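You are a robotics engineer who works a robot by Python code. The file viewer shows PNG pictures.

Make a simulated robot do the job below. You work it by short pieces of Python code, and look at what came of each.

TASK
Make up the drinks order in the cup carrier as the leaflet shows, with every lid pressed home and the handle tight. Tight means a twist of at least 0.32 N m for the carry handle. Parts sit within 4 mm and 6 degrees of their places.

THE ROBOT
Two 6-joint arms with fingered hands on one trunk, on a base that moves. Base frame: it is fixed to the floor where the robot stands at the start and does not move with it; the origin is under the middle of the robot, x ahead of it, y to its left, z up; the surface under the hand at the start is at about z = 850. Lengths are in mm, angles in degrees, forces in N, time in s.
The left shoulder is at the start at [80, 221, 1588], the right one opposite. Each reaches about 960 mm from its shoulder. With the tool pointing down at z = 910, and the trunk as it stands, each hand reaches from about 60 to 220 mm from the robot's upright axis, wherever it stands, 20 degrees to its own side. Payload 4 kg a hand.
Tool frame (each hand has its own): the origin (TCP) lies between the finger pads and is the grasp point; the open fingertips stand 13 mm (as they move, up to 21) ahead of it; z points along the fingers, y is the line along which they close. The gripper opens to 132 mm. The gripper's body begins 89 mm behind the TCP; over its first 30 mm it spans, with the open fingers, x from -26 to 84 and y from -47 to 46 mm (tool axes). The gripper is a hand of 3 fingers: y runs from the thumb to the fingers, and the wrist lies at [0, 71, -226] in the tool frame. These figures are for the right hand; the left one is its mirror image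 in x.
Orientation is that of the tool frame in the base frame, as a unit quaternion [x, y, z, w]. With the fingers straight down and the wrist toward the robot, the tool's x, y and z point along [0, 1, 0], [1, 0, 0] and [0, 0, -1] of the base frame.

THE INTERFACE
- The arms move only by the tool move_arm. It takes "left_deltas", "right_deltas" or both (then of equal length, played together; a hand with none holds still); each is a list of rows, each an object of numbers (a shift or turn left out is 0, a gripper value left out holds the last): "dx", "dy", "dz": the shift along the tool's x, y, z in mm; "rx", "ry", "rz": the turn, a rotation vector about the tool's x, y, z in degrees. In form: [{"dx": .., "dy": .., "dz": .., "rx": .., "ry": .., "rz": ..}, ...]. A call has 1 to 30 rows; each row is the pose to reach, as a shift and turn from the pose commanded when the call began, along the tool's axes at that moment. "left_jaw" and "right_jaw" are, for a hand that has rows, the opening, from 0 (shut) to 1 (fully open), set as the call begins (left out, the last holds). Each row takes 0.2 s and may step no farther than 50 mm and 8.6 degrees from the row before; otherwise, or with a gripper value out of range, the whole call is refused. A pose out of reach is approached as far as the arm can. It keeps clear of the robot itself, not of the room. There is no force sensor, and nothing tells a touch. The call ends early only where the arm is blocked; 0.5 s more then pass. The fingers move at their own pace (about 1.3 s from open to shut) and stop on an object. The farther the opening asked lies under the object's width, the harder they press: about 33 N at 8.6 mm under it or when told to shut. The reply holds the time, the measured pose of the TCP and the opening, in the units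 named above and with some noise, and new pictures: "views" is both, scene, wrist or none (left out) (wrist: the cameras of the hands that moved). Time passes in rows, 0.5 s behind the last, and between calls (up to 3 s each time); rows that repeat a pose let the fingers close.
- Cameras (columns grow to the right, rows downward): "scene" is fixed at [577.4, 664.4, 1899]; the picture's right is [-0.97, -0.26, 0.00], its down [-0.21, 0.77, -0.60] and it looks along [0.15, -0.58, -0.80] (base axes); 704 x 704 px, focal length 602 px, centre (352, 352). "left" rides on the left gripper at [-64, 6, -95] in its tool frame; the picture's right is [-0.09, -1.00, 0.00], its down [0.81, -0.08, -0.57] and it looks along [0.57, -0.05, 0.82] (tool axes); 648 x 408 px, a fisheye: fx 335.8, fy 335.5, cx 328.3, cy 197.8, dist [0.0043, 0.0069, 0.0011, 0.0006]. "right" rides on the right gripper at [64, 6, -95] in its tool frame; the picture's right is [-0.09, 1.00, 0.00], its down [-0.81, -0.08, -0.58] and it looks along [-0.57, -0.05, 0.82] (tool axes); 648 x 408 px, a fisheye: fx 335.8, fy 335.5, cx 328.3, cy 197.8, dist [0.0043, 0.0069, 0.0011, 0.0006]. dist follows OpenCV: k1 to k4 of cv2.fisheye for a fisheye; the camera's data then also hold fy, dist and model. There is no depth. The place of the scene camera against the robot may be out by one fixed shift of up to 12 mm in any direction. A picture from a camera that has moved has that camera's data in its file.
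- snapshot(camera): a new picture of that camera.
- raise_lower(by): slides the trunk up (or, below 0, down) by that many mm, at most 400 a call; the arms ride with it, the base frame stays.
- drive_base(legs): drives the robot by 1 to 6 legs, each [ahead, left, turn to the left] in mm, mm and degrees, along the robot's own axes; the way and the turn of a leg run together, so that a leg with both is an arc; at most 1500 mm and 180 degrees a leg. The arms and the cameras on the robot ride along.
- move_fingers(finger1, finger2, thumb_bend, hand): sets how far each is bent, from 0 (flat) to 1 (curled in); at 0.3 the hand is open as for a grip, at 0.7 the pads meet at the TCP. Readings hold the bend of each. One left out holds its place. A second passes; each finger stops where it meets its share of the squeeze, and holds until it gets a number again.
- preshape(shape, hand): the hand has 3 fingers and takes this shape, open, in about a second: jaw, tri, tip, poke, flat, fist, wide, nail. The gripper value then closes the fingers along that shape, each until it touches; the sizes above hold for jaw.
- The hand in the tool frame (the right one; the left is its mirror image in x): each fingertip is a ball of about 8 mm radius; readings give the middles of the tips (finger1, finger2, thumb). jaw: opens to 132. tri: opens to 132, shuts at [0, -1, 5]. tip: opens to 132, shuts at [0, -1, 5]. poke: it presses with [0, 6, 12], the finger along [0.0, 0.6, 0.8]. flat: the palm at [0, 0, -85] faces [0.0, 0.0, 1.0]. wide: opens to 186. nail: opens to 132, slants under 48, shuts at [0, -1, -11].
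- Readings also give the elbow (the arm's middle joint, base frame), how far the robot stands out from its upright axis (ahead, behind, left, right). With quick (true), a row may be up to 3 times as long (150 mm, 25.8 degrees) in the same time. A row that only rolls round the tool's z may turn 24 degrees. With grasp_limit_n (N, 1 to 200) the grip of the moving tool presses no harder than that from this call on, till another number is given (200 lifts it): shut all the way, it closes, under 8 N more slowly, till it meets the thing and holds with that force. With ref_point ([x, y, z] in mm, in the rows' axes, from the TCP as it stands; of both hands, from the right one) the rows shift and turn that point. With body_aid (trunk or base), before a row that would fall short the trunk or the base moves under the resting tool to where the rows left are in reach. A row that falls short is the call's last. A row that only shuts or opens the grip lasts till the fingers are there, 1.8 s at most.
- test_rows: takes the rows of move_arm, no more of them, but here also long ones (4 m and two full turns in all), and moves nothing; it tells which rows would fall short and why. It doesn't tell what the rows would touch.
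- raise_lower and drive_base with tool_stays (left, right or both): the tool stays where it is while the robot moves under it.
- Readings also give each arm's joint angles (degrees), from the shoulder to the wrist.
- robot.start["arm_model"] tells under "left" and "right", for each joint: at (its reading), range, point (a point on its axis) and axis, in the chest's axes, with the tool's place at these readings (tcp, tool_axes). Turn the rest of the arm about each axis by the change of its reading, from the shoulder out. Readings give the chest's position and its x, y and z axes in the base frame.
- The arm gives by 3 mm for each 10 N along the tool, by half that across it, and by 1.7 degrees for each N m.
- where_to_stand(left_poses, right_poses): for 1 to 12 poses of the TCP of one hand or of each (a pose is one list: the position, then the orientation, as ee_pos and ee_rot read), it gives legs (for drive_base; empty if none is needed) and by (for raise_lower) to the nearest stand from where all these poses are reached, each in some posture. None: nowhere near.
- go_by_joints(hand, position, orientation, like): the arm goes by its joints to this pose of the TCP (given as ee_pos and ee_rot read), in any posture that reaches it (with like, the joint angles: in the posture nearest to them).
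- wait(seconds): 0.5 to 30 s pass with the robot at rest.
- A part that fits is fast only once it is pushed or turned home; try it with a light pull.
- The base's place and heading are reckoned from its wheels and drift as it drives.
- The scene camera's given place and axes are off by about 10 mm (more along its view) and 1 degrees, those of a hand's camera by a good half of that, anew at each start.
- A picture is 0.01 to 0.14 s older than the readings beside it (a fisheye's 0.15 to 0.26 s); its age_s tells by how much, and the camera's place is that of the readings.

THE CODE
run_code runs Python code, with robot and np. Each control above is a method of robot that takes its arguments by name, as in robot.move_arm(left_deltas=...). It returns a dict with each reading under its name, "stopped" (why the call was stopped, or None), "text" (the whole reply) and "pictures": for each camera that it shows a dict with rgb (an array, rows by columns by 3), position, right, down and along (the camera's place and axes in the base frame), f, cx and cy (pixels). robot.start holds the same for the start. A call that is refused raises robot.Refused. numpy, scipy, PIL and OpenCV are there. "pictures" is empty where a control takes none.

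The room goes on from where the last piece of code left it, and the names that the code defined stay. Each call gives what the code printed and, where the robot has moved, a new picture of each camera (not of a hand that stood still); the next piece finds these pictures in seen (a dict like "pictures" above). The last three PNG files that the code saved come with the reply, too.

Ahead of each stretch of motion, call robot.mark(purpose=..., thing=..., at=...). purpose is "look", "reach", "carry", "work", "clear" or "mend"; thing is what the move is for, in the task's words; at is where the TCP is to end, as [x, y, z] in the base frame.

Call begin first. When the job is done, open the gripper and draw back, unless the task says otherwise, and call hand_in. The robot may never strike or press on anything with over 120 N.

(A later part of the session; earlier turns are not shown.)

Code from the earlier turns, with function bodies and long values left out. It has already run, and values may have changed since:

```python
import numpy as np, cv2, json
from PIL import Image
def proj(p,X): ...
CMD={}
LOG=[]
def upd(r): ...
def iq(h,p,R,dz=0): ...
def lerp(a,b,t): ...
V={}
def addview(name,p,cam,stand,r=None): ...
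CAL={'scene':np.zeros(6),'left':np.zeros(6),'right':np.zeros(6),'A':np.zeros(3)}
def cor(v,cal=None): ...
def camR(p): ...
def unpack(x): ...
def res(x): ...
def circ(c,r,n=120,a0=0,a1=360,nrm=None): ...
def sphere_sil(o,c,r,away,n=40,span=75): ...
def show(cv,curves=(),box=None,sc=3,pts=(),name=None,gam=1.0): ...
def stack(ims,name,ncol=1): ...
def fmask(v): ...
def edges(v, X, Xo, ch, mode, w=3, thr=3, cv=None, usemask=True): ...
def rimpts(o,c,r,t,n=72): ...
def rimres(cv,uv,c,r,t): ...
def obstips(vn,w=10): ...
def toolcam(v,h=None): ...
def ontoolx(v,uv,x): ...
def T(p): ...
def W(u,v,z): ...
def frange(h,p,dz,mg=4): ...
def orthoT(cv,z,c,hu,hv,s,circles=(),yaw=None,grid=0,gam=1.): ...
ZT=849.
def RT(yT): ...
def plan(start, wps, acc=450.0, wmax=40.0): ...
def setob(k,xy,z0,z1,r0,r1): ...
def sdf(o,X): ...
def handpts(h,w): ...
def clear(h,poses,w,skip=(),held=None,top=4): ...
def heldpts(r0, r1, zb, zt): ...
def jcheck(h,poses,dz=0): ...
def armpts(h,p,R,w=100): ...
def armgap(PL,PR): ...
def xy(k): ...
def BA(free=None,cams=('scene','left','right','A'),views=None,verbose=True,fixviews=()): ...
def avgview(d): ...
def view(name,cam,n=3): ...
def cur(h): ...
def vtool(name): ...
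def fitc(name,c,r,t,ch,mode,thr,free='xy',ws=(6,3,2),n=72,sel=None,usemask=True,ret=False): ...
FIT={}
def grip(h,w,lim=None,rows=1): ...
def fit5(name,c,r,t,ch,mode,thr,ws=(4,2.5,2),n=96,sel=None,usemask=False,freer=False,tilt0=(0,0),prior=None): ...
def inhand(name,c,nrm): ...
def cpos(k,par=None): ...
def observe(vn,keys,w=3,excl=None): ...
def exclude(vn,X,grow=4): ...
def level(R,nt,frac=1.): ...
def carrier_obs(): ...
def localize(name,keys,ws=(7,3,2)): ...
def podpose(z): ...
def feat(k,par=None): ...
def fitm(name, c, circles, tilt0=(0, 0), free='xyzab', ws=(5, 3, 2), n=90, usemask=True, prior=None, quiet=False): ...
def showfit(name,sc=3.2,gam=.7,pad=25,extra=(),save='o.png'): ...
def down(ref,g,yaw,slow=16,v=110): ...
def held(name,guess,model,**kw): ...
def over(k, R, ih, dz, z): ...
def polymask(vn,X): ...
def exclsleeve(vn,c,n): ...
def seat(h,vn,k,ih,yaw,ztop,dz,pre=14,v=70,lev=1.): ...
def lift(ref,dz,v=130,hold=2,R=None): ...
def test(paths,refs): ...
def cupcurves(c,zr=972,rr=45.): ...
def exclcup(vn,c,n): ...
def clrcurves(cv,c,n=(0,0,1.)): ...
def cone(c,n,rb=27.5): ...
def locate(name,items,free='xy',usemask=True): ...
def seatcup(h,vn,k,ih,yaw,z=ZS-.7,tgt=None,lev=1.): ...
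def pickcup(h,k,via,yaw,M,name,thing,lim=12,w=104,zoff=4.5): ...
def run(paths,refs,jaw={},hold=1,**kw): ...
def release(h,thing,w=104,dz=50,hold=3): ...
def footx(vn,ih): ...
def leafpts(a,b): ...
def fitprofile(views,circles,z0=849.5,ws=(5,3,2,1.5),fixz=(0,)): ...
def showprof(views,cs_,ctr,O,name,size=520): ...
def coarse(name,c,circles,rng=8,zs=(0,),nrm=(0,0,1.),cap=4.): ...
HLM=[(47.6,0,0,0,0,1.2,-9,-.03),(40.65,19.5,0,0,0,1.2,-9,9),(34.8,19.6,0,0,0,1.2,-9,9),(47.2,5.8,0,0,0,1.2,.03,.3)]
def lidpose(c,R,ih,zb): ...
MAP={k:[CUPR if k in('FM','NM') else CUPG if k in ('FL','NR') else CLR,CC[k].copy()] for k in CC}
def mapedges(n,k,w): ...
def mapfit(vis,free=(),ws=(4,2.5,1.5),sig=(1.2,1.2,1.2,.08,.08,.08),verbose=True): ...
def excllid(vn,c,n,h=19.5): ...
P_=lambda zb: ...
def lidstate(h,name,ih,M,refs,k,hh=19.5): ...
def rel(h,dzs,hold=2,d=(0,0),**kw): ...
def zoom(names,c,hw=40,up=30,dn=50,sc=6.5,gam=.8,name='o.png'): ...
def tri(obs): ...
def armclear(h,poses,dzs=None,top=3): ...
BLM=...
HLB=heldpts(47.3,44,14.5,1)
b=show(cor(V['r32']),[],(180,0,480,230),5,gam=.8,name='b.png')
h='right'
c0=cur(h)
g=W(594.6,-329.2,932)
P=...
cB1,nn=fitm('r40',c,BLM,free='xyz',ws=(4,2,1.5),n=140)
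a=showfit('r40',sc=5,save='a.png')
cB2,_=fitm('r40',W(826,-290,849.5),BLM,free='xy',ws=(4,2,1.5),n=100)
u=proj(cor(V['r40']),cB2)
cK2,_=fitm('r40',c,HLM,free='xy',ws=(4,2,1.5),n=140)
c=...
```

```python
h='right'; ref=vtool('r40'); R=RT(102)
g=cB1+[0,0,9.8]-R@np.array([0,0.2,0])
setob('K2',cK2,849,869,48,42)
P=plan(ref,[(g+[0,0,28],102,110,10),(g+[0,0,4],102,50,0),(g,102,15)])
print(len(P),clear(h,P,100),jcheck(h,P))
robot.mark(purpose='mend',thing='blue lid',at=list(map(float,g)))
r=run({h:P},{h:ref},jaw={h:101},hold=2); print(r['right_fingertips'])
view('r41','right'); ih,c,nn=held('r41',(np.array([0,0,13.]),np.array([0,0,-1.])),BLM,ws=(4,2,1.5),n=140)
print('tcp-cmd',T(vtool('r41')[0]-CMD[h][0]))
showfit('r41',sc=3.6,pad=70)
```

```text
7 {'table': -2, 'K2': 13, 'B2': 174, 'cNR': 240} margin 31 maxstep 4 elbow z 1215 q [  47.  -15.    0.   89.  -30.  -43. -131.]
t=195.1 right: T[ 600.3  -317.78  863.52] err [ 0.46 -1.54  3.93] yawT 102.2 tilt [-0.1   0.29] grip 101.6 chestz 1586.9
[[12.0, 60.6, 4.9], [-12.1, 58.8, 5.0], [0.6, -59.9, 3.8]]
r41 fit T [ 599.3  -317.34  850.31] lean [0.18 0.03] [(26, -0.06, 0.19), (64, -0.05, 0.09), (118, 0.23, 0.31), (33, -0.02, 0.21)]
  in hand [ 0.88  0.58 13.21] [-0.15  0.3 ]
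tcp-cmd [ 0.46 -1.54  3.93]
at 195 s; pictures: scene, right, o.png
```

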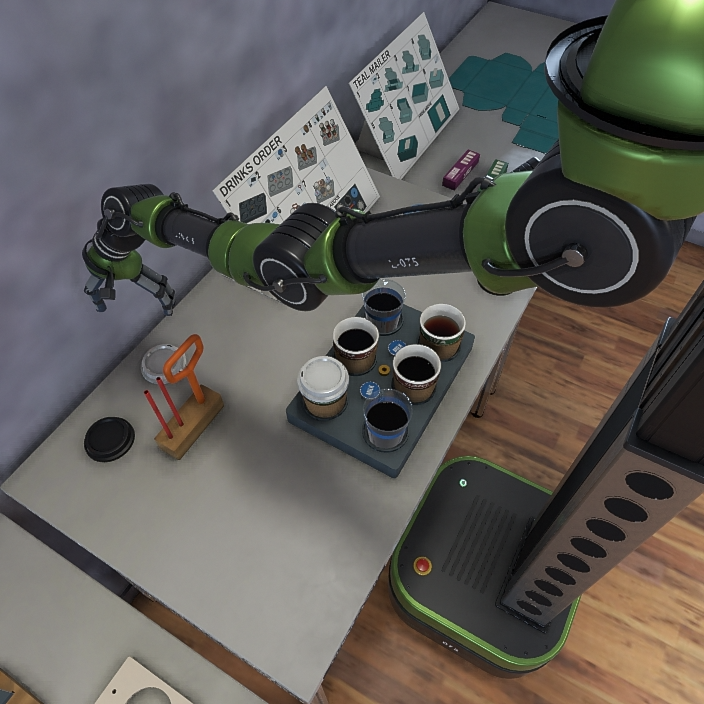

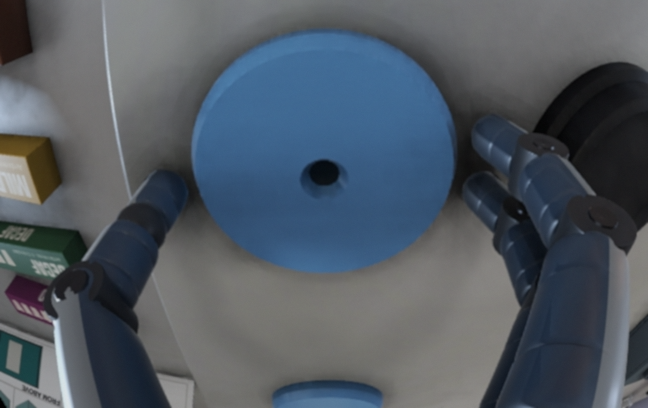

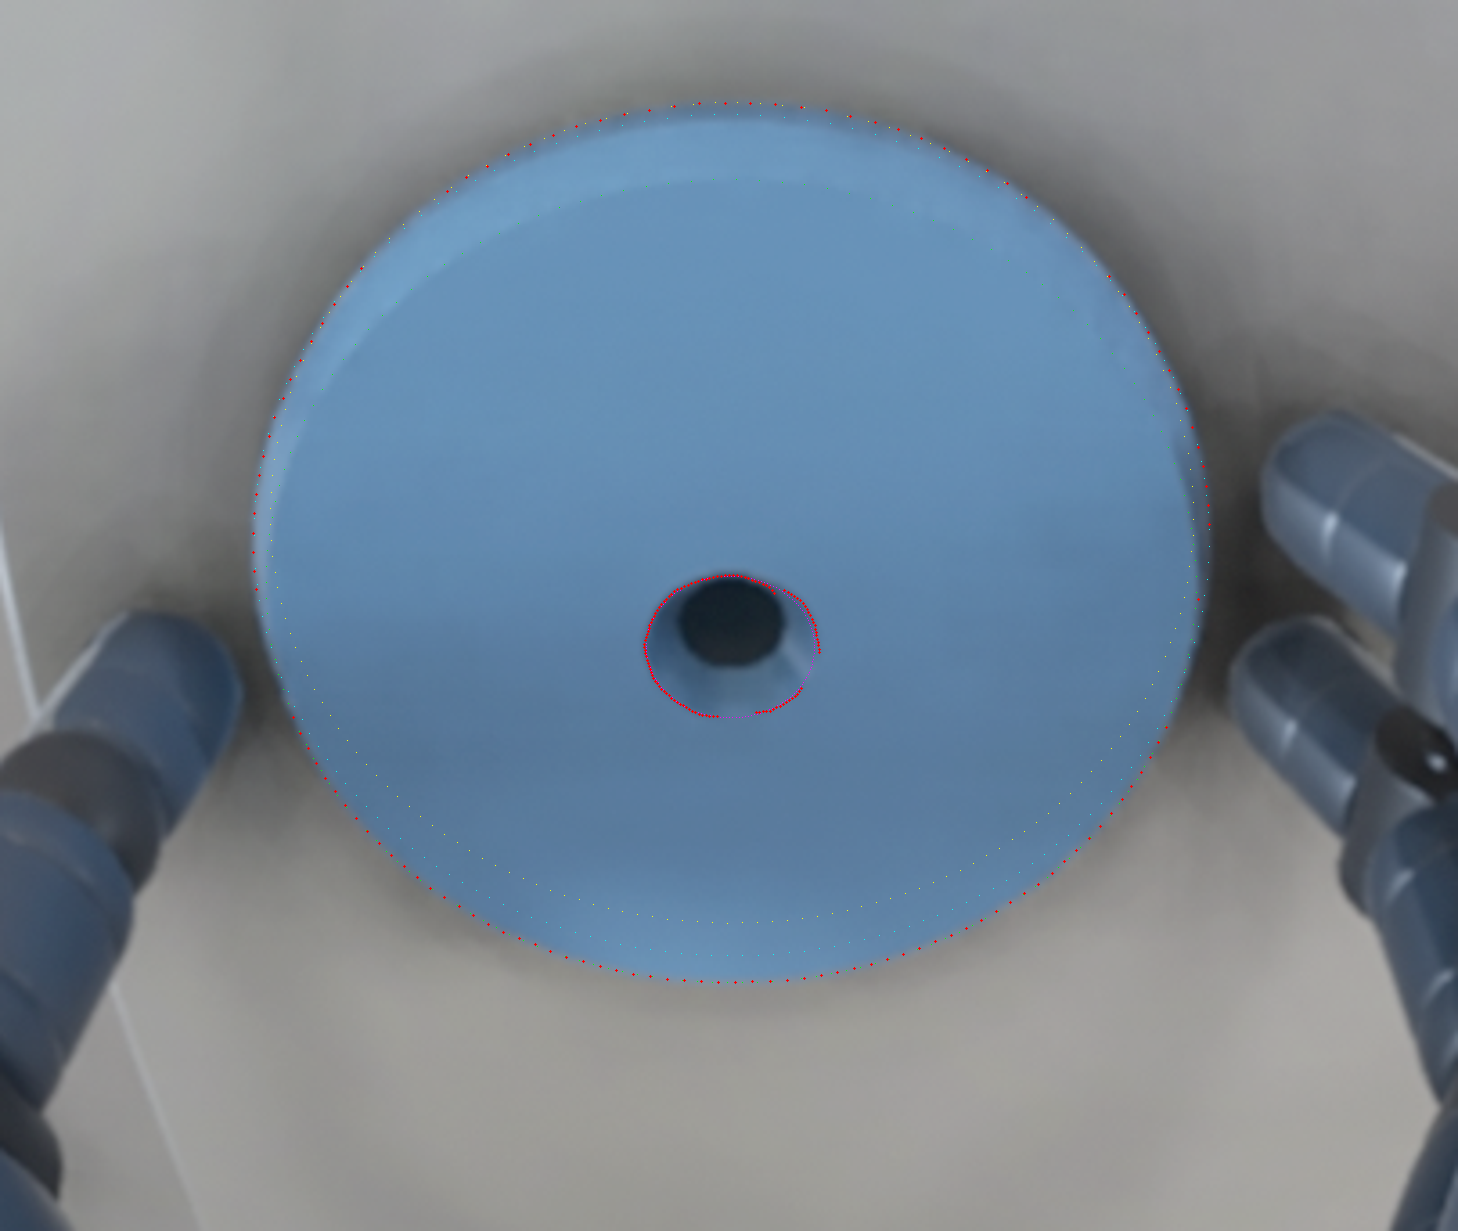

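```python
r=grip('right',0,12)
view('r42','right'); ih,c,nn=held('r42',(np.array([0,0,13.]),np.array([0,0,-1.])),BLM,ws=(4,2,1.5),n=140)
print('tcp-cmd',T(vtool('r42')[0]-CMD['right'][0]))
showfit('r42',sc=3.6,pad=70)
```

```text
t 196.0 grip 87.8 tips [[12.5, 54.0, 4.3], [-11.9, 53.5, 4.9], [-0.2, -53.0, 3.7]] pos [ 601.32 -316.55  863.5 ] None
r42 fit T [ 599.5  -316.94  850.22] lean [ 0.13 -0.14] [(25, 0.06, 0.2), (61, -0.04, 0.08), (121, 0.24, 0.28), (26, -0.14, 0.21)]
  in hand [ 1.42  0.24 13.16] [-0.17  0.15]
tcp-cmd [ 1.1  -0.71  3.79]
at 196 s; pictures: scene, right, o.png
```

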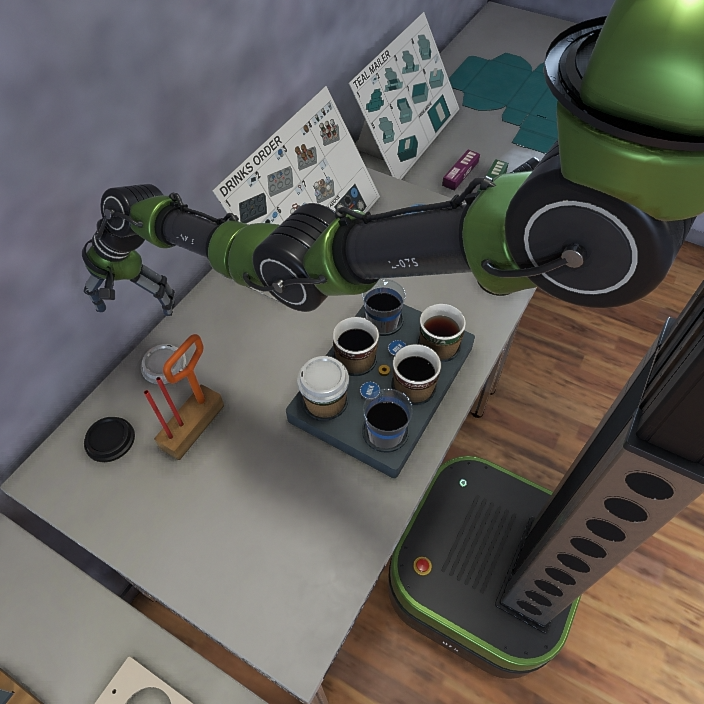

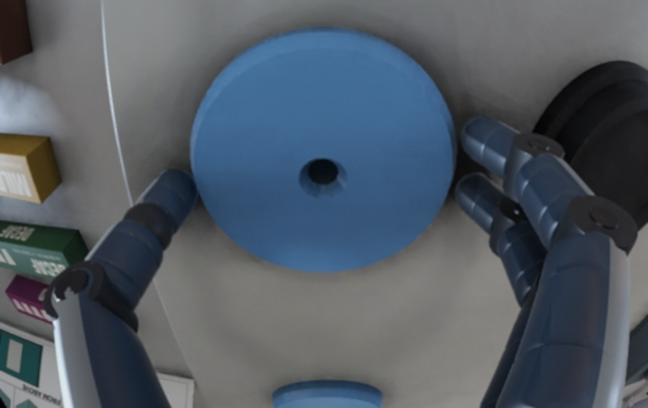

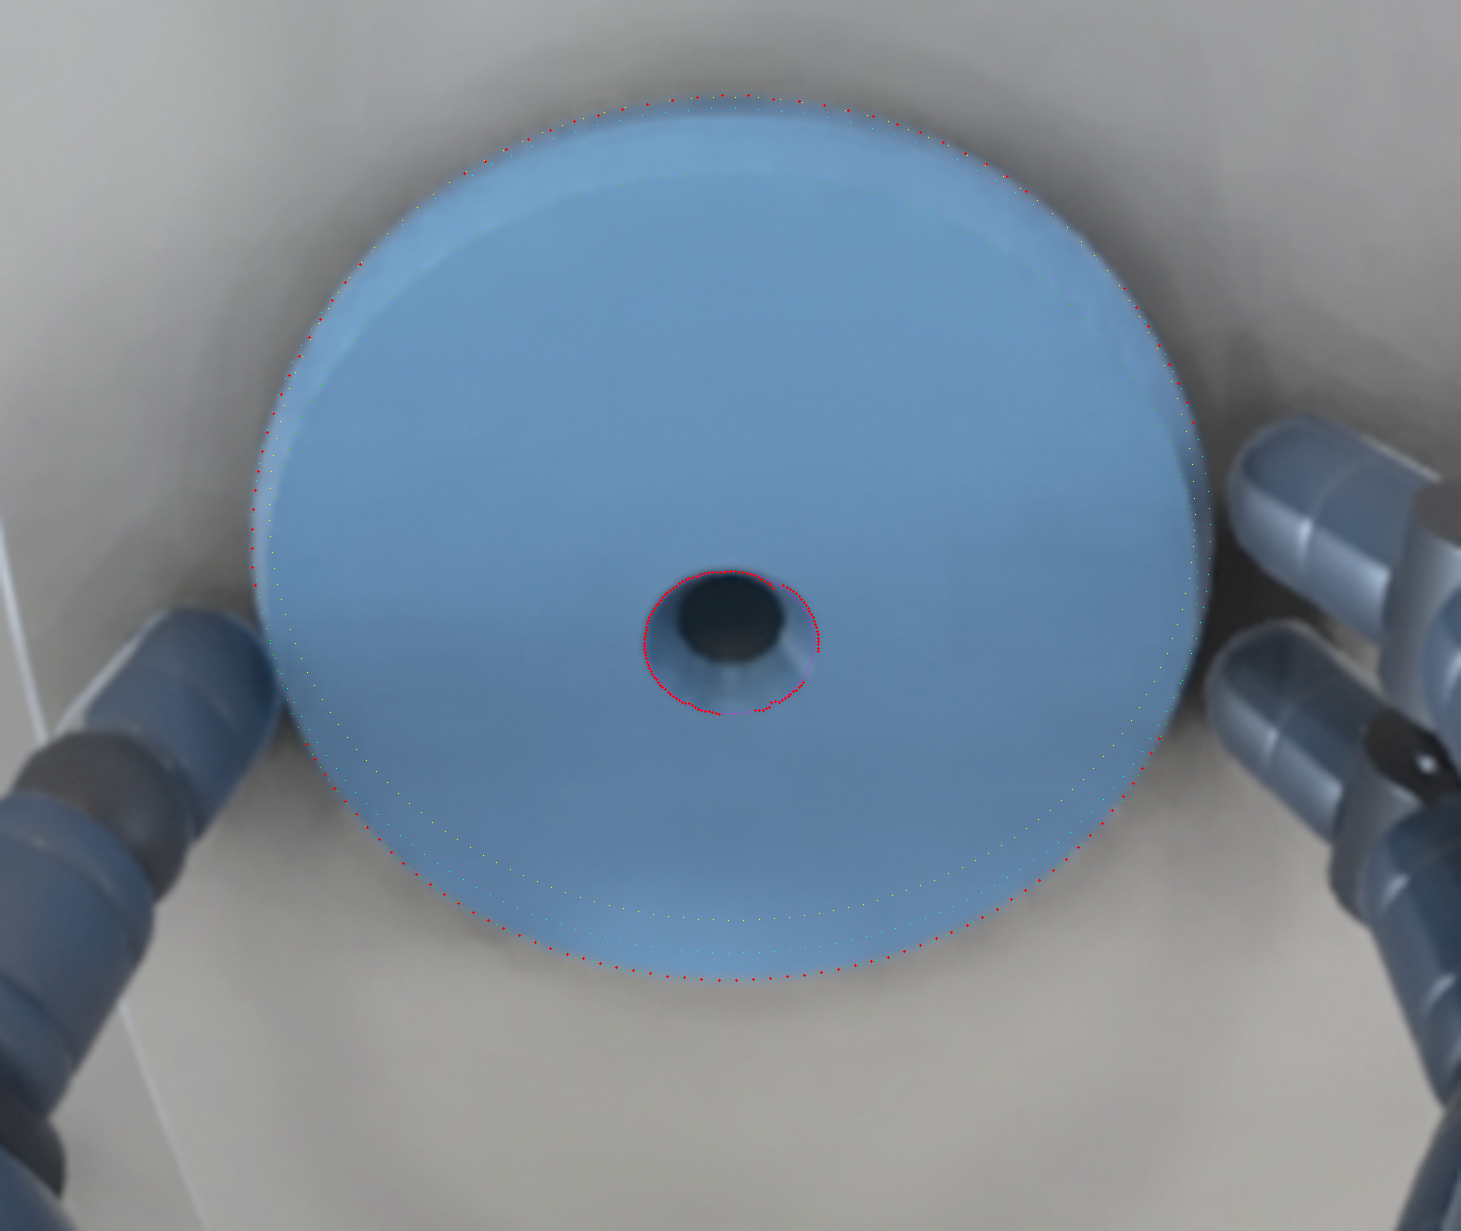

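```python
h='right'; robot.mark(purpose='carry',thing='blue lid',at=list(map(float,lidpose(MAP['NL'][1],RT(152),ih,992.5))))
r=rel(h,[0,1.5,3.5,6,10,15],hold=3); print(r['right_fingertips'])
view('r43','right'); ih,c,nn=held('r43',(np.array([1,0,13.]),np.array([0,0,-1.])),BLM,ws=(5,2.5,1.5),n=140)
showfit('r43',sc=3.6,pad=70)
```

```text
t=197.9 right: T[ 599.88 -316.48  875.86] err [ 0.04 -0.23  1.27] yawT 102.0 tilt [-0.08 -0.04] grip 83.4 chestz 1587.5
[[12.6, 52.8, 4.4], [-12.4, 52.7, 4.7], [-0.8, -50.8, 3.4]]
r43 fit T [ 598.06 -314.71  861.62] lean [0.62 0.23] [(25, 0.02, 0.11), (58, -0.08, 0.11), (110, 0.29, 0.34), (27, -0.1, 0.33)]
  in hand [ 1.4   2.11 14.23] [-0.57  0.07]
at 198 s; pictures: scene, right, o.png
```

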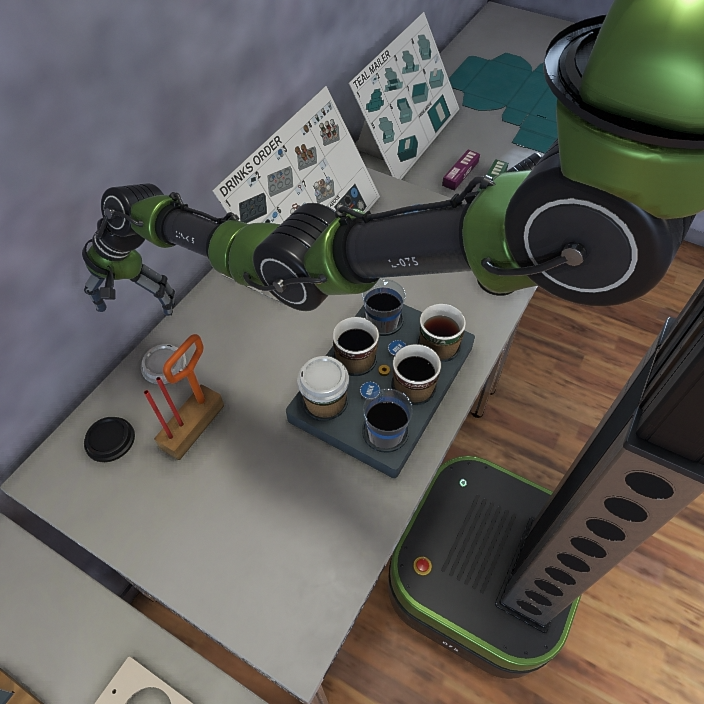

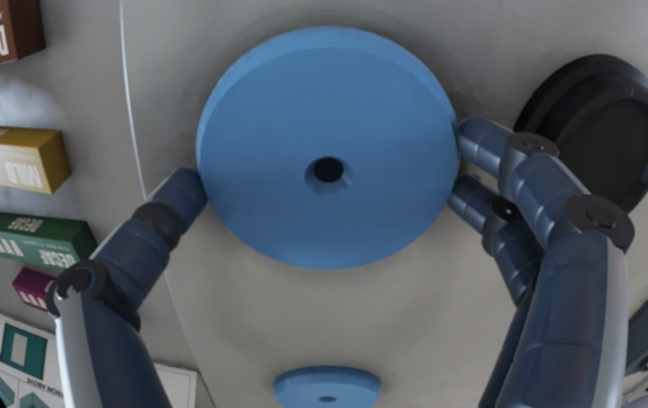

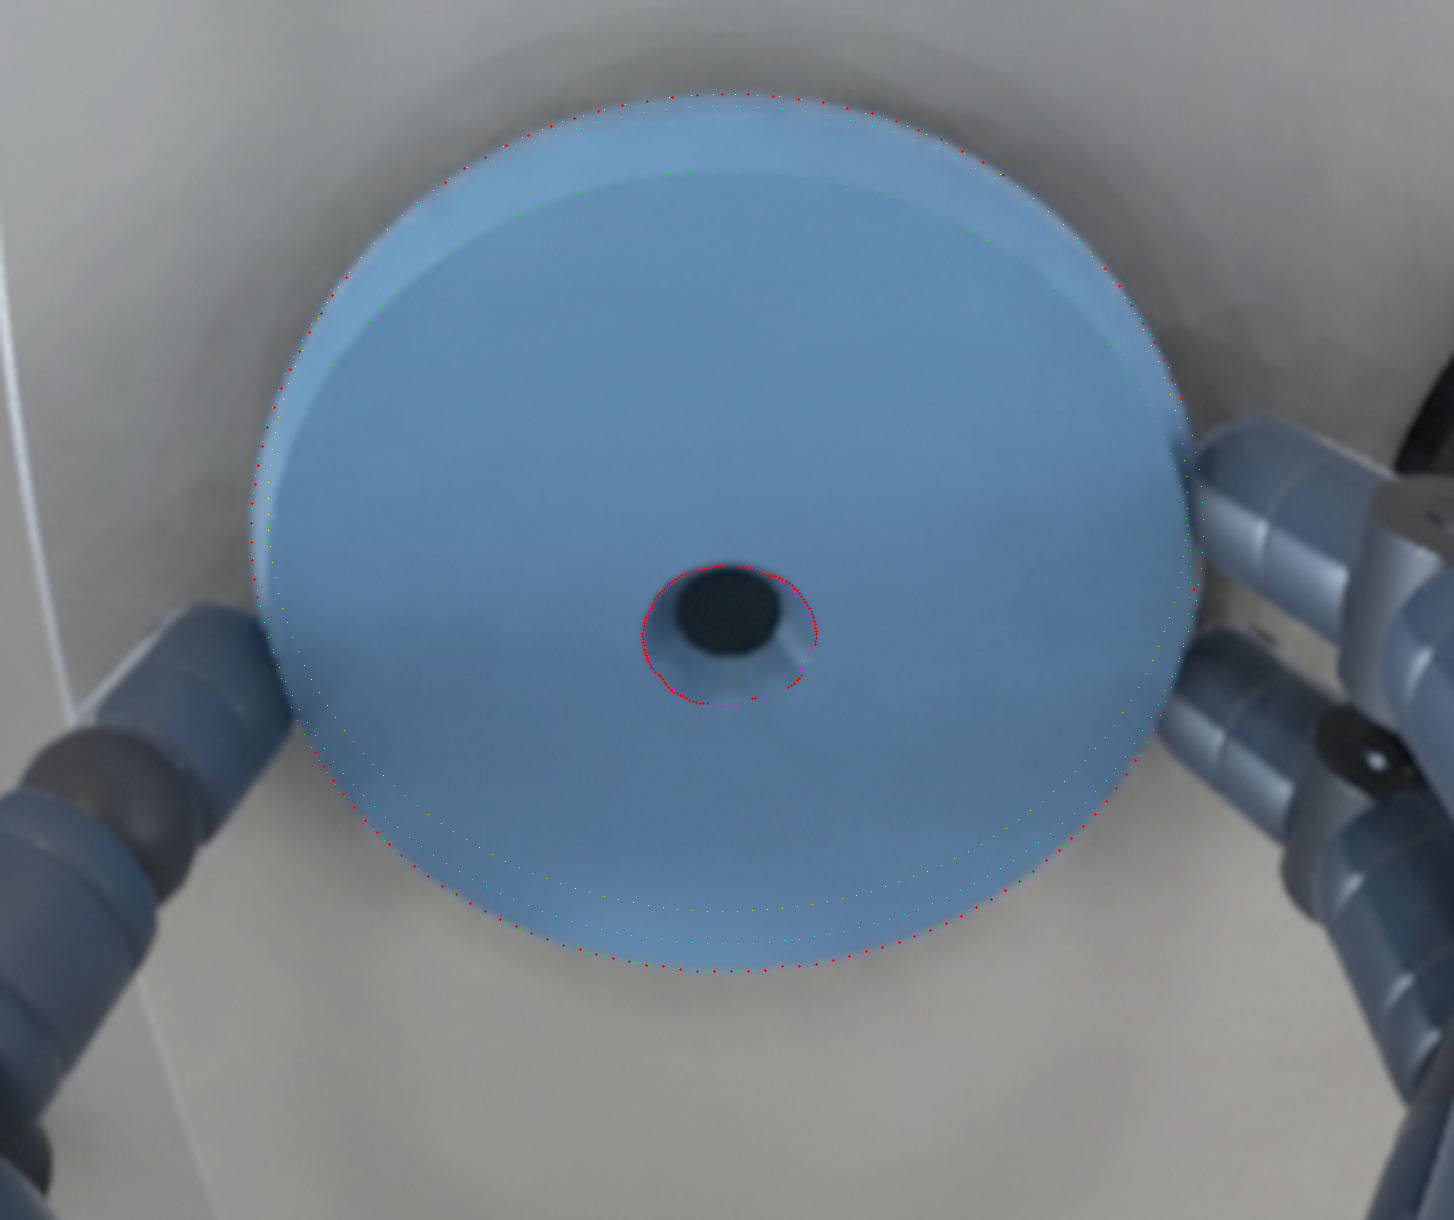

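```python
r=upd(robot.wait(1.5)); print(r['time'],r['right_grip_width'],r['right_fingertips'],r['right_bend'])
view('r44','right'); ih,c,nn=held('r44',ih,BLM,ws=(5,2.5,1.5),n=140)
a=V['r43']['f32']; b=V['r44']['f32']
Image.fromarray(np.clip(128+4*(b-a),0,255).astype(np.uint8)).resize((1296,816)).save('o.png')
```

```text
Traceback (most recent call last):
  File "code112", line 1, in <module>
    r=upd(robot.wait(1.5)); print(r['time'],r['right_grip_width'],r['right_fingertips'],r['right_bend'])
          ~~~~~~~~~~^^^^^
TypeError: Robot.__getattr__.<locals>.call() takes 0 positional arguments but 1 was given
at 198 s; pictures: none, as the robot has not moved
```

```python
r=upd(robot.wait(seconds=1.2)); print(r['time'],r['right_grip_width'],r['right_fingertips'],r['right_bend'])
view('r44','right'); ih,c,nn=held('r44',ih,BLM,ws=(5,2.5,1.5),n=140)
a=V['r43']['f32']; b=V['r44']['f32']
Image.fromarray(np.clip(128+4*(b-a),0,255).astype(np.uint8)).resize((1296,816)).save('o.png')
```

```text
199.1 83.4 [[12.6, 52.8, 4.4], [-12.4, 52.7, 4.7], [-0.8, -50.8, 3.4]] [0.43, 0.43, 0.46]
r44 fit T [ 597.97 -314.68  861.53] lean [0.65 0.2 ] [(25, 0.03, 0.12), (58, -0.06, 0.11), (110, 0.28, 0.32), (27, -0.16, 0.32)]
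  in hand [ 1.39  2.1  14.22] [-0.58  0.04]
at 199 s; pictures: scene, o.png
```

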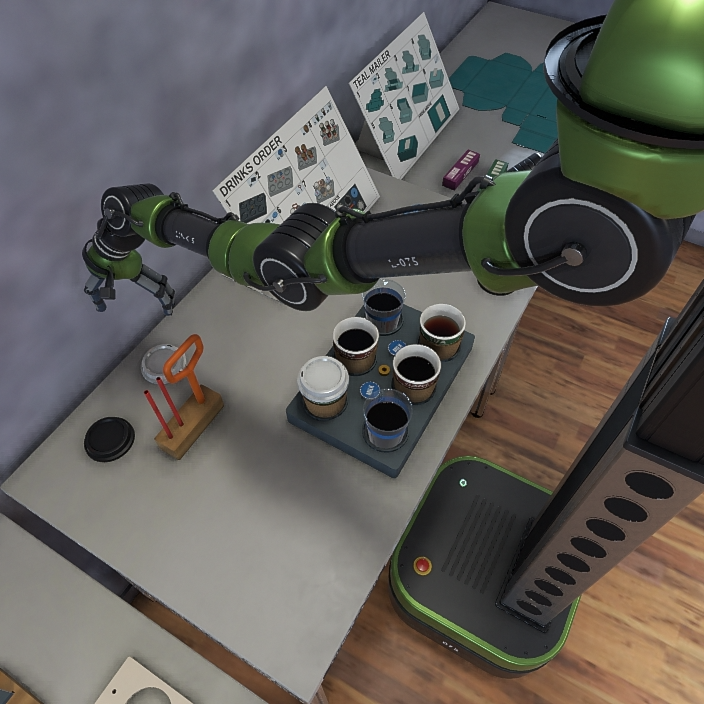

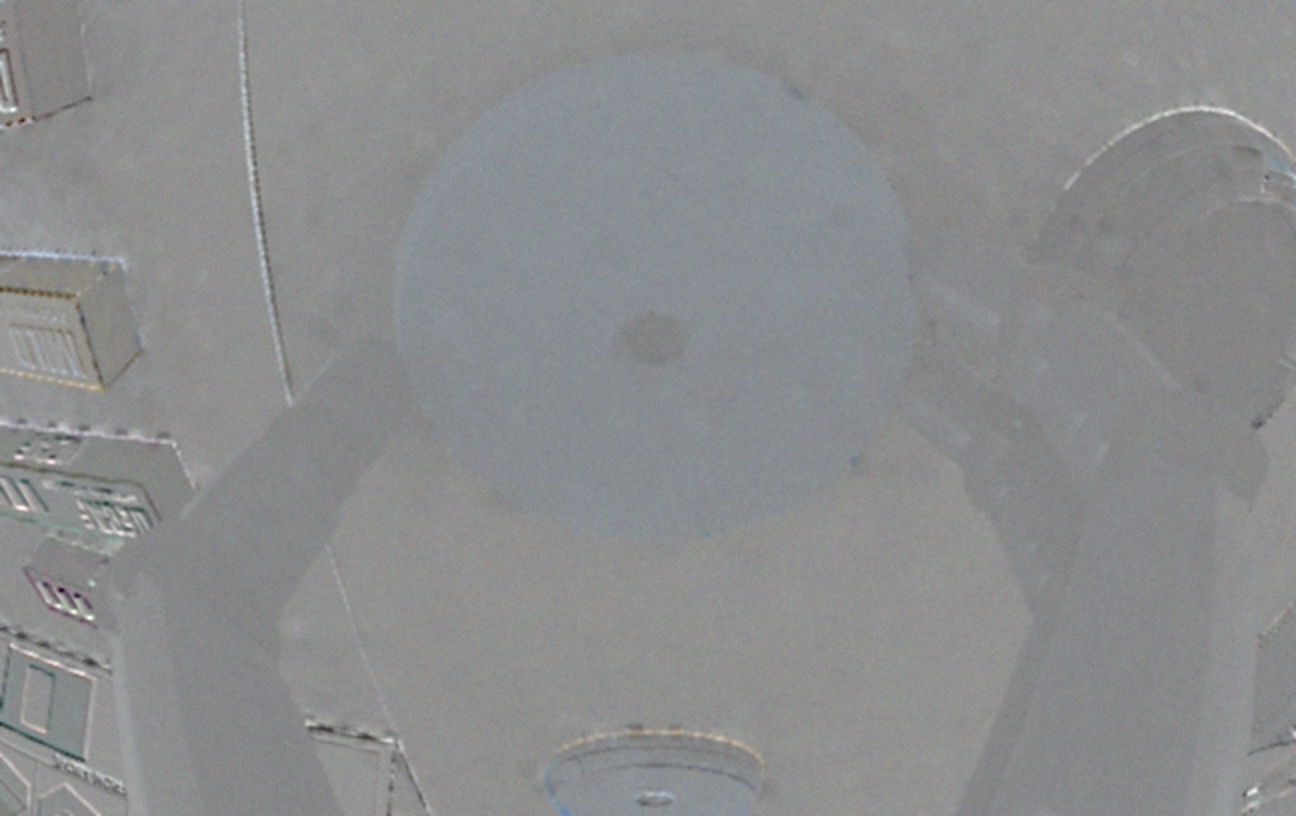

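```python
h='right'; ihR=ih; c0=vtool('r44')
print(frange('right',lidpose(MAP['FR'][1],RT(130),ihR,992.5),0),'|',frange('right',lidpose(MAP['FR'][1],RT(130),ihR,960),0))
for yw in (128,135):
    R1=level(RT(yw),ihR[1],.7); g=lidpose(MAP['FR'][1],R1,ihR,990)
    P=plan(c0,[(W(625,-305,900),104,90,25),(W(700,-190,925),112,150,60),(W(738,-50,1012),yw-6,150,35),(g+[0,0,4],R1,120,6),(g,R1,50)],acc=250)
    print(yw,len(P),jcheck(h,P),clear(h,P[2:],85,held=HLB),armclear(h,P),armgap([cur('left')],P),test({h:P},{h:c0})[:150])
    print(clear(h,[(lidpose(MAP['FR'][1],R1,ihR,962),R1)]*2,104,skip=('cFR',)))
```

```text
100..-170 -150..-60 | 95..-170 -150..-60
128 20 margin 22 maxstep 6 elbow z 1211 q [ -31.   -5.    0.  105.  -40.  -93. -101.] {'cFR': 19, 'K2': 25, 'cFM': 31, 'table': 36} {'K2': 143, 'cFR': 156, 'cFM': 164} 164 ok
{'cFM': 13, 'slFM': 25, 'cNR': 45, 'slNR': 50}
135 20 margin 26 maxstep 6 elbow z 1211 q [ -31.   -7.    0.  106.  -39.  -88. -106.] {'cFR': 19, 'K2': 25, 'cFM': 31, 'table': 36} {'K2': 143, 'cFR': 156, 'cFM': 165} 170 ok
{'cFM': 19, 'slFM': 29, 'cNR': 38, 'slNR': 45}
at 199 s; pictures: scene
```

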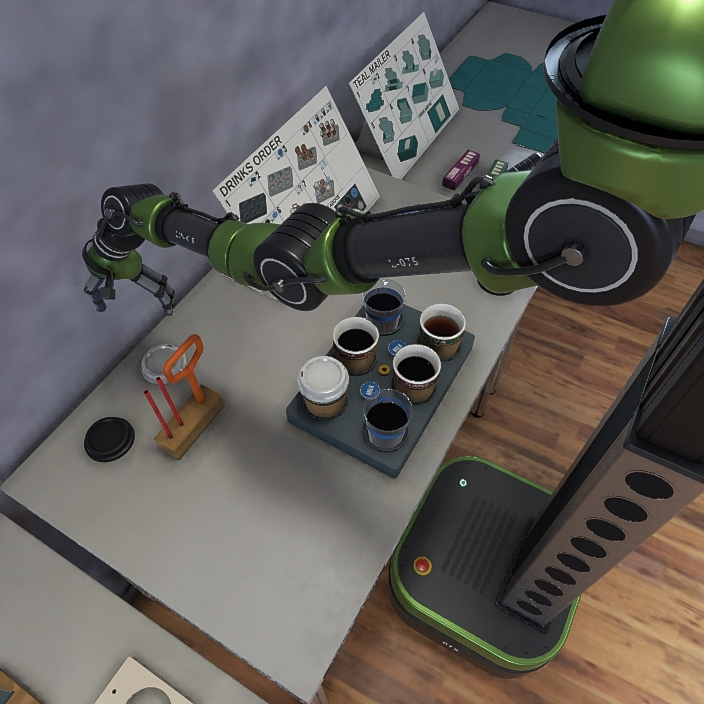

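```python
yw=132; R1=level(RT(yw),ihR[1],.7); g=lidpose(MAP['FR'][1],R1,ihR,991)
P=plan(c0,[(W(625,-305,900),104,90,25),(W(700,-190,925),112,150,60),(W(738,-55,1014),yw-6,150,35),(g+[0,0,4],R1,120,6),(g,R1,50)],acc=250)
robot.mark(purpose='carry',thing='blue lid',at=list(map(float,lidpose(MAP['FR'][1],R1,ihR,964))))
r=run({h:P},{h:c0},hold=3); print(r['right_fingertips'])
view('r45','right')
if r['right_grip_width']>70:
    ih1,c,nn=held('r45',ihR,BLM,ws=(4,2,1.5),n=140)
    excllid('r45',c,nn,13.7)
show(cor(V['r45']),[circ(MAP[k][1],44,120) for k in ('FR','FM','NM','NR')],None,2.6,name='o.png')
```

```text
t=204.3 right: T[ 743.72   69.51 1005.08] err [-1.12  1.11 -0.15] yawT 131.9 tilt [0.57 0.5 ] grip 21.9 chestz 1587.8
[[11.8, 20.4, 5.0], [-11.7, 17.8, 4.9], [-0.2, -18.1, 4.4]]
at 205 s; pictures: scene, right, o.png
```

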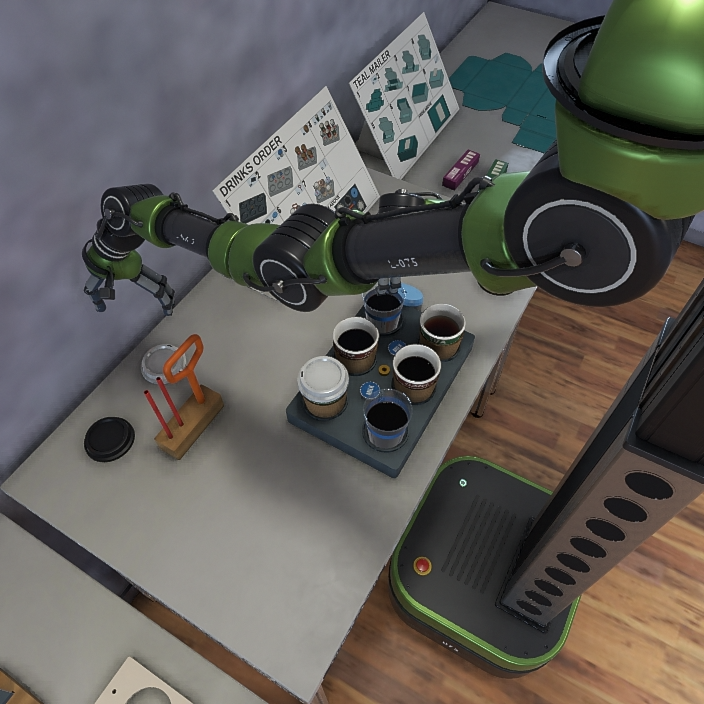

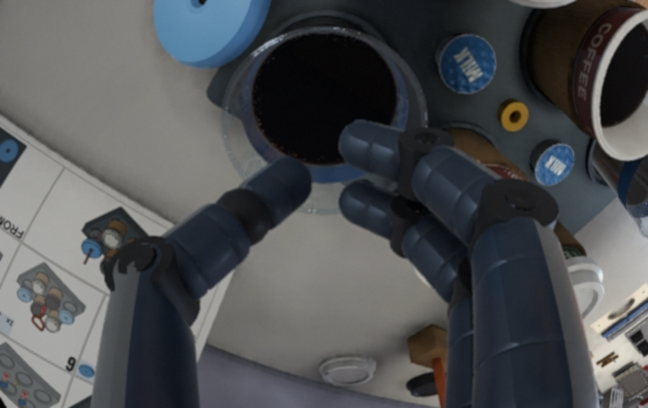

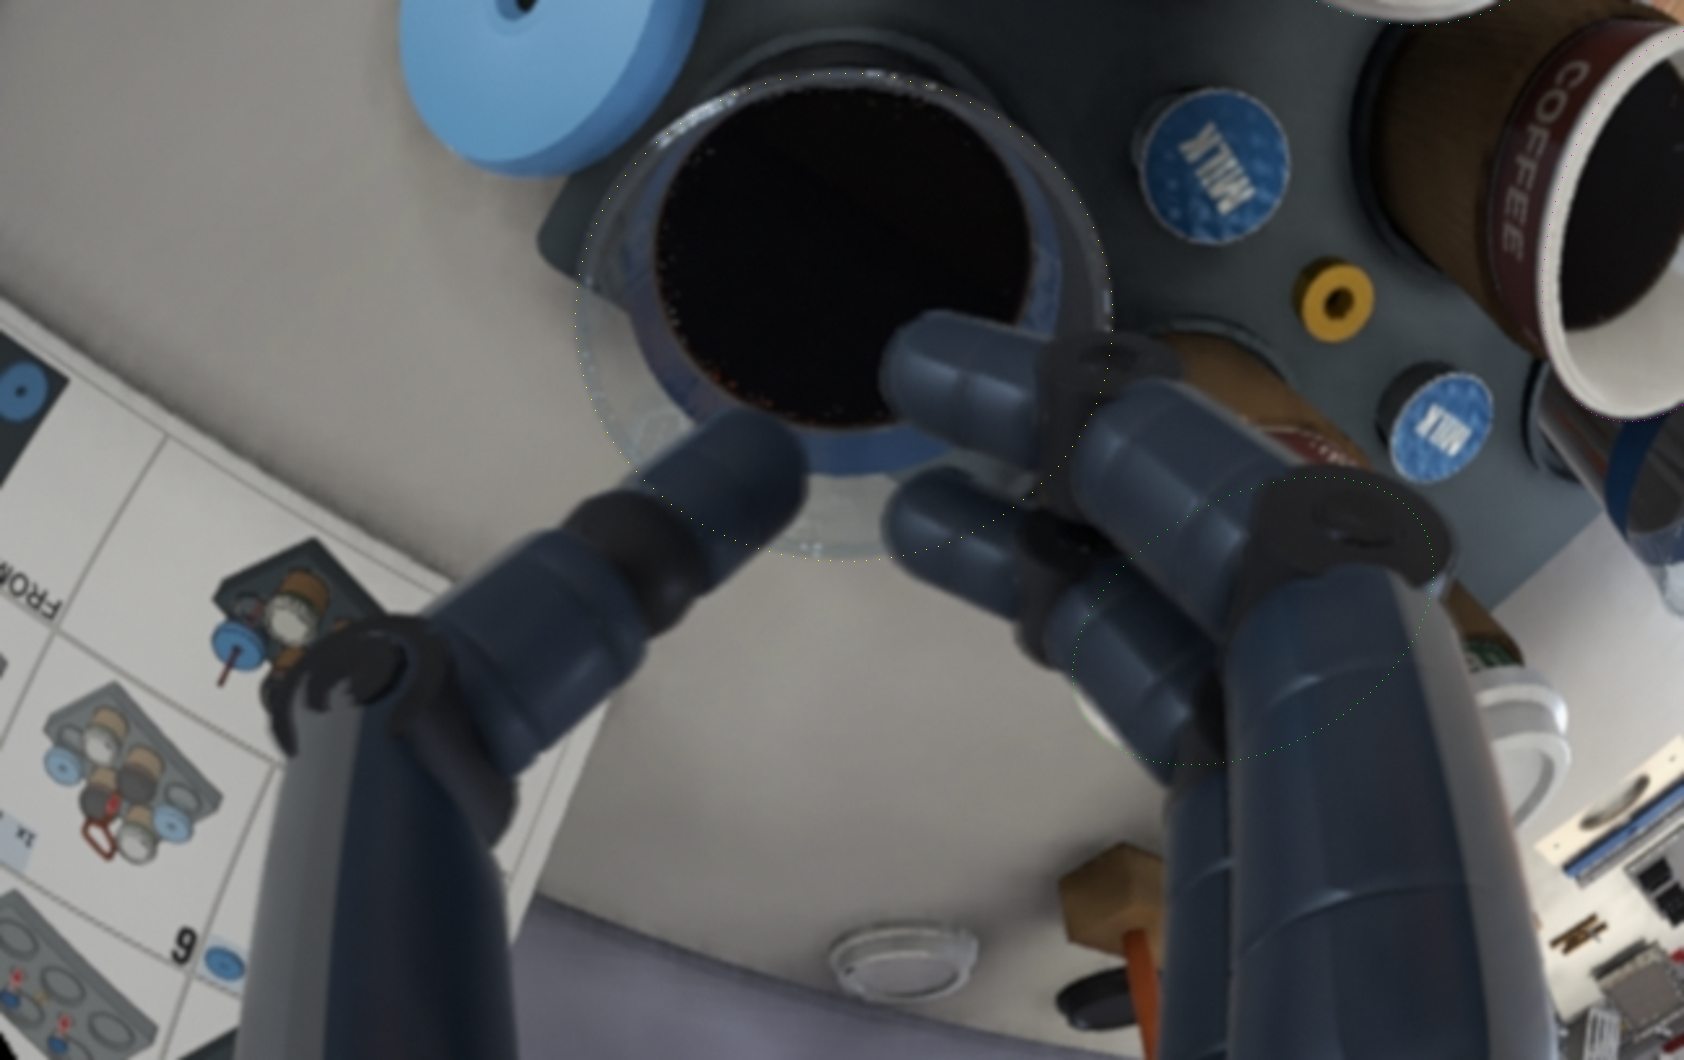

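```python
view('s205','scene'); view('r46','right'); view('l205','left')
print(robot.snapshot(camera='right')['text'][:100])
a=show(cor(V['s205']),[],(350,265,480,365),12,name='a.png')
b=show(cor(V['r46']),[],(120,0,330,130),8,gam=.8,name='b.png')
mapfit({'r46':['nut','m1','m2','NM']})
```

```text
taken
r46 [ 2.07 -4.17  4.63] [-0.16 -0.09  0.01] [('nut', 10, 1.09), ('m1', 33, 0.42), ('m2', 35, 0.64), ('NM', 31, 0.28)]
at 205 s; pictures: a.png, b.png
```

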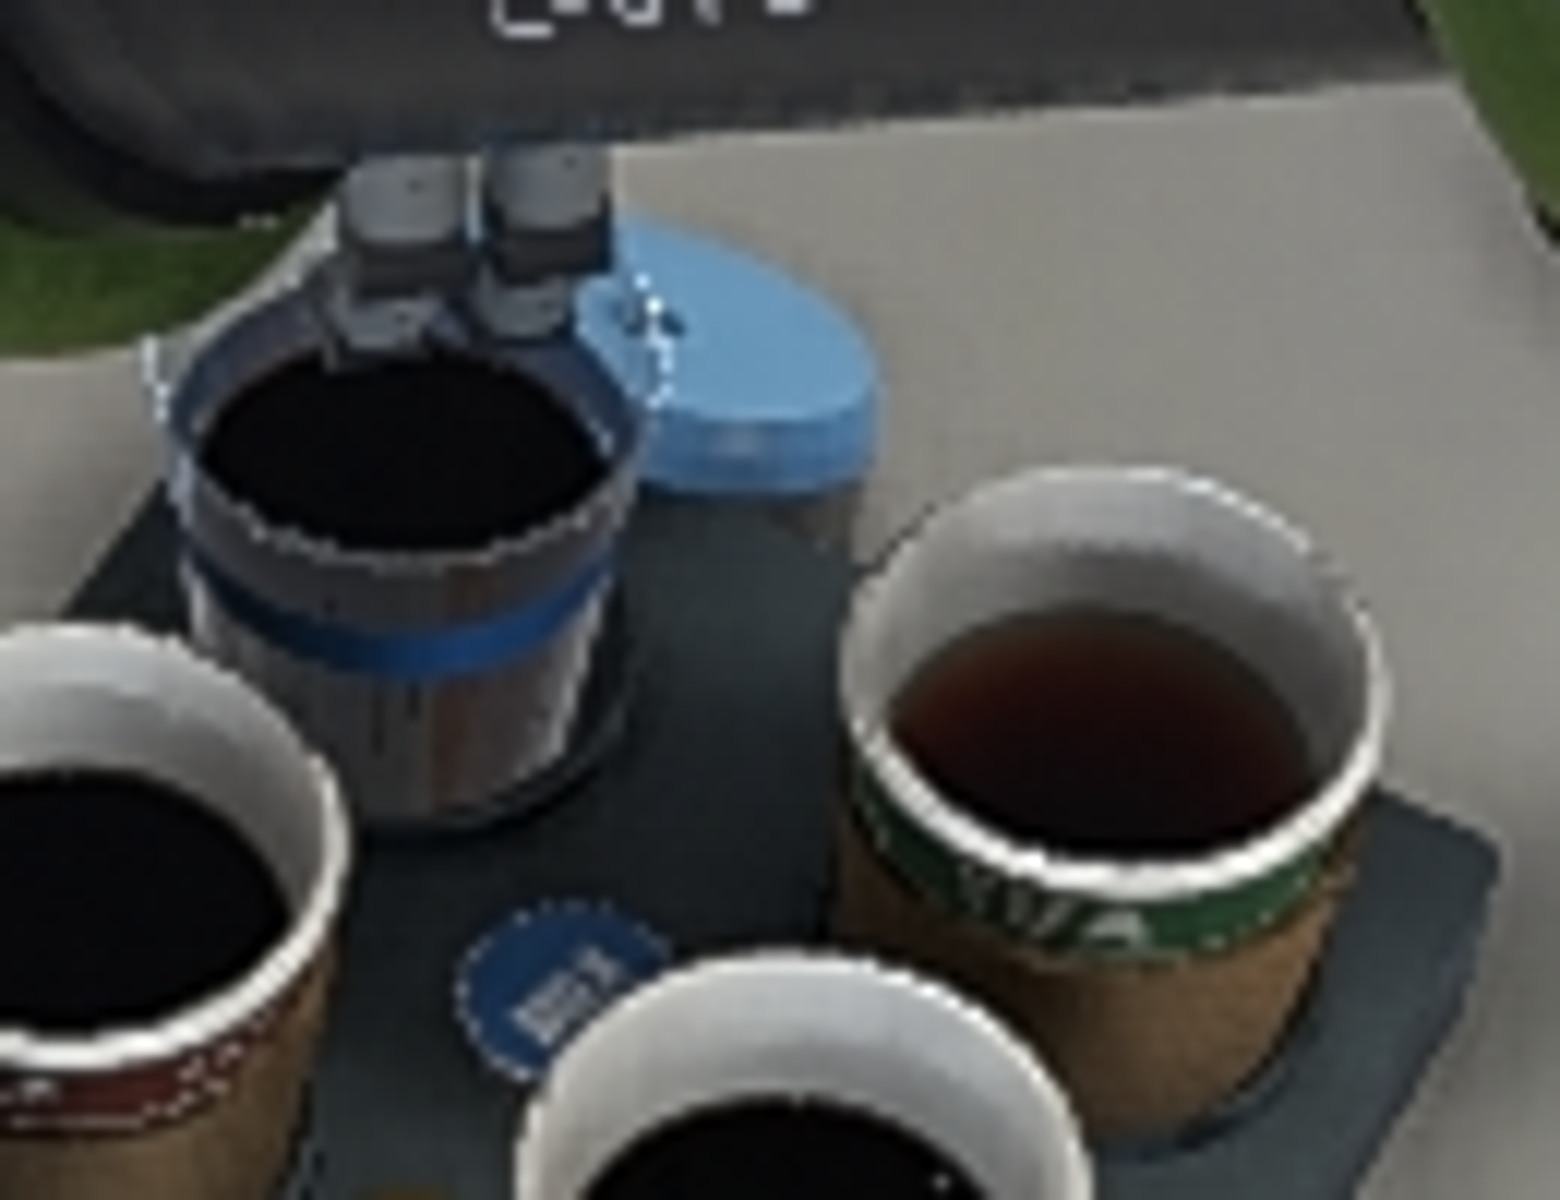

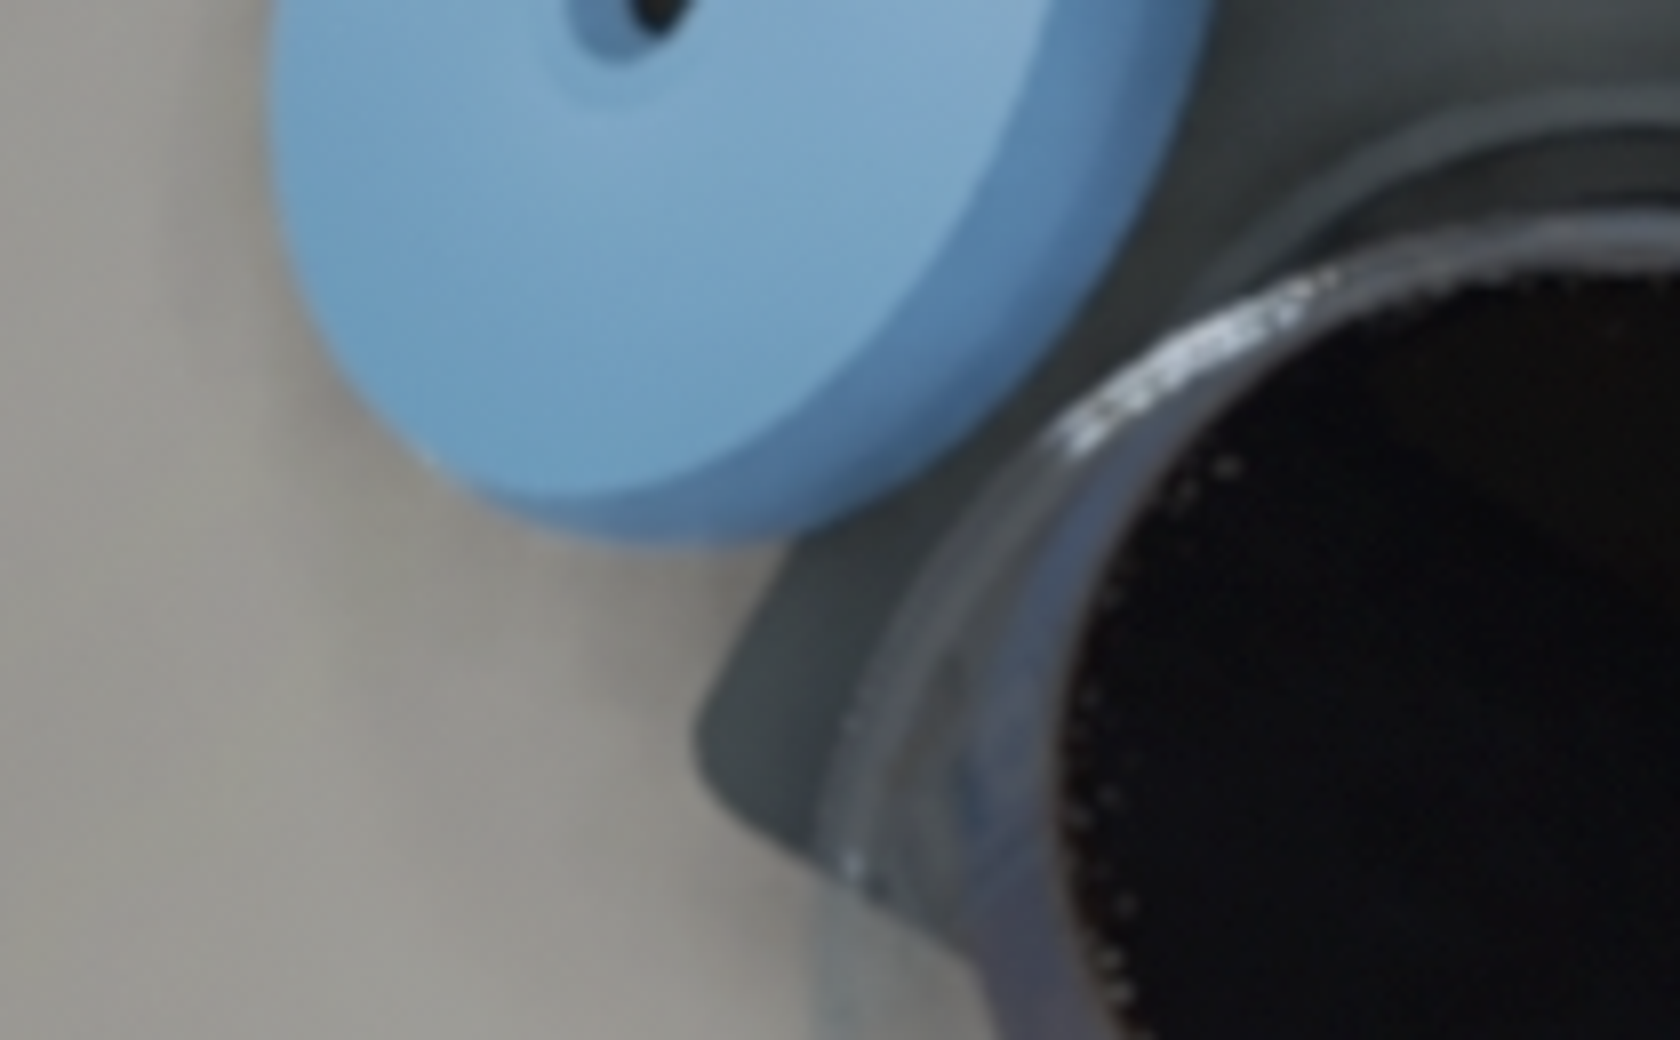

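```python
CAL.pop('r46',None)
X,e=tri({'s205':(403.75,291.5),'r46':(198.7,-0.8)}); print(T(X),e)
cs=[circ(MAP[k][1]+[0,0,1],43,100) for k in ('FR','FM','NM','NR','NL')]+[circ(MAP['nut'][1],11,40),circ(MAP['m1'][1],19,50),circ(MAP['m2'][1],19,50)]
a=show(cor(V['s205']),cs,(280,260,490,480),7,name='a.png')
b=show(cor(V['r46']),cs,(400,0,648,230),6.5,gam=.8,name='b.png')
print(MAP['nut'][0],MAP['m1'][0])
```

```text
[742.25 -27.73 885.49] 0.6619336734725422
[(11.0, 0, 0, 'yel', -1, 6, -0.03, 9)] [(18.3, 0, 0, 'blue', -1, 4, -9, 9)]
at 205 s; pictures: a.png, b.png
```

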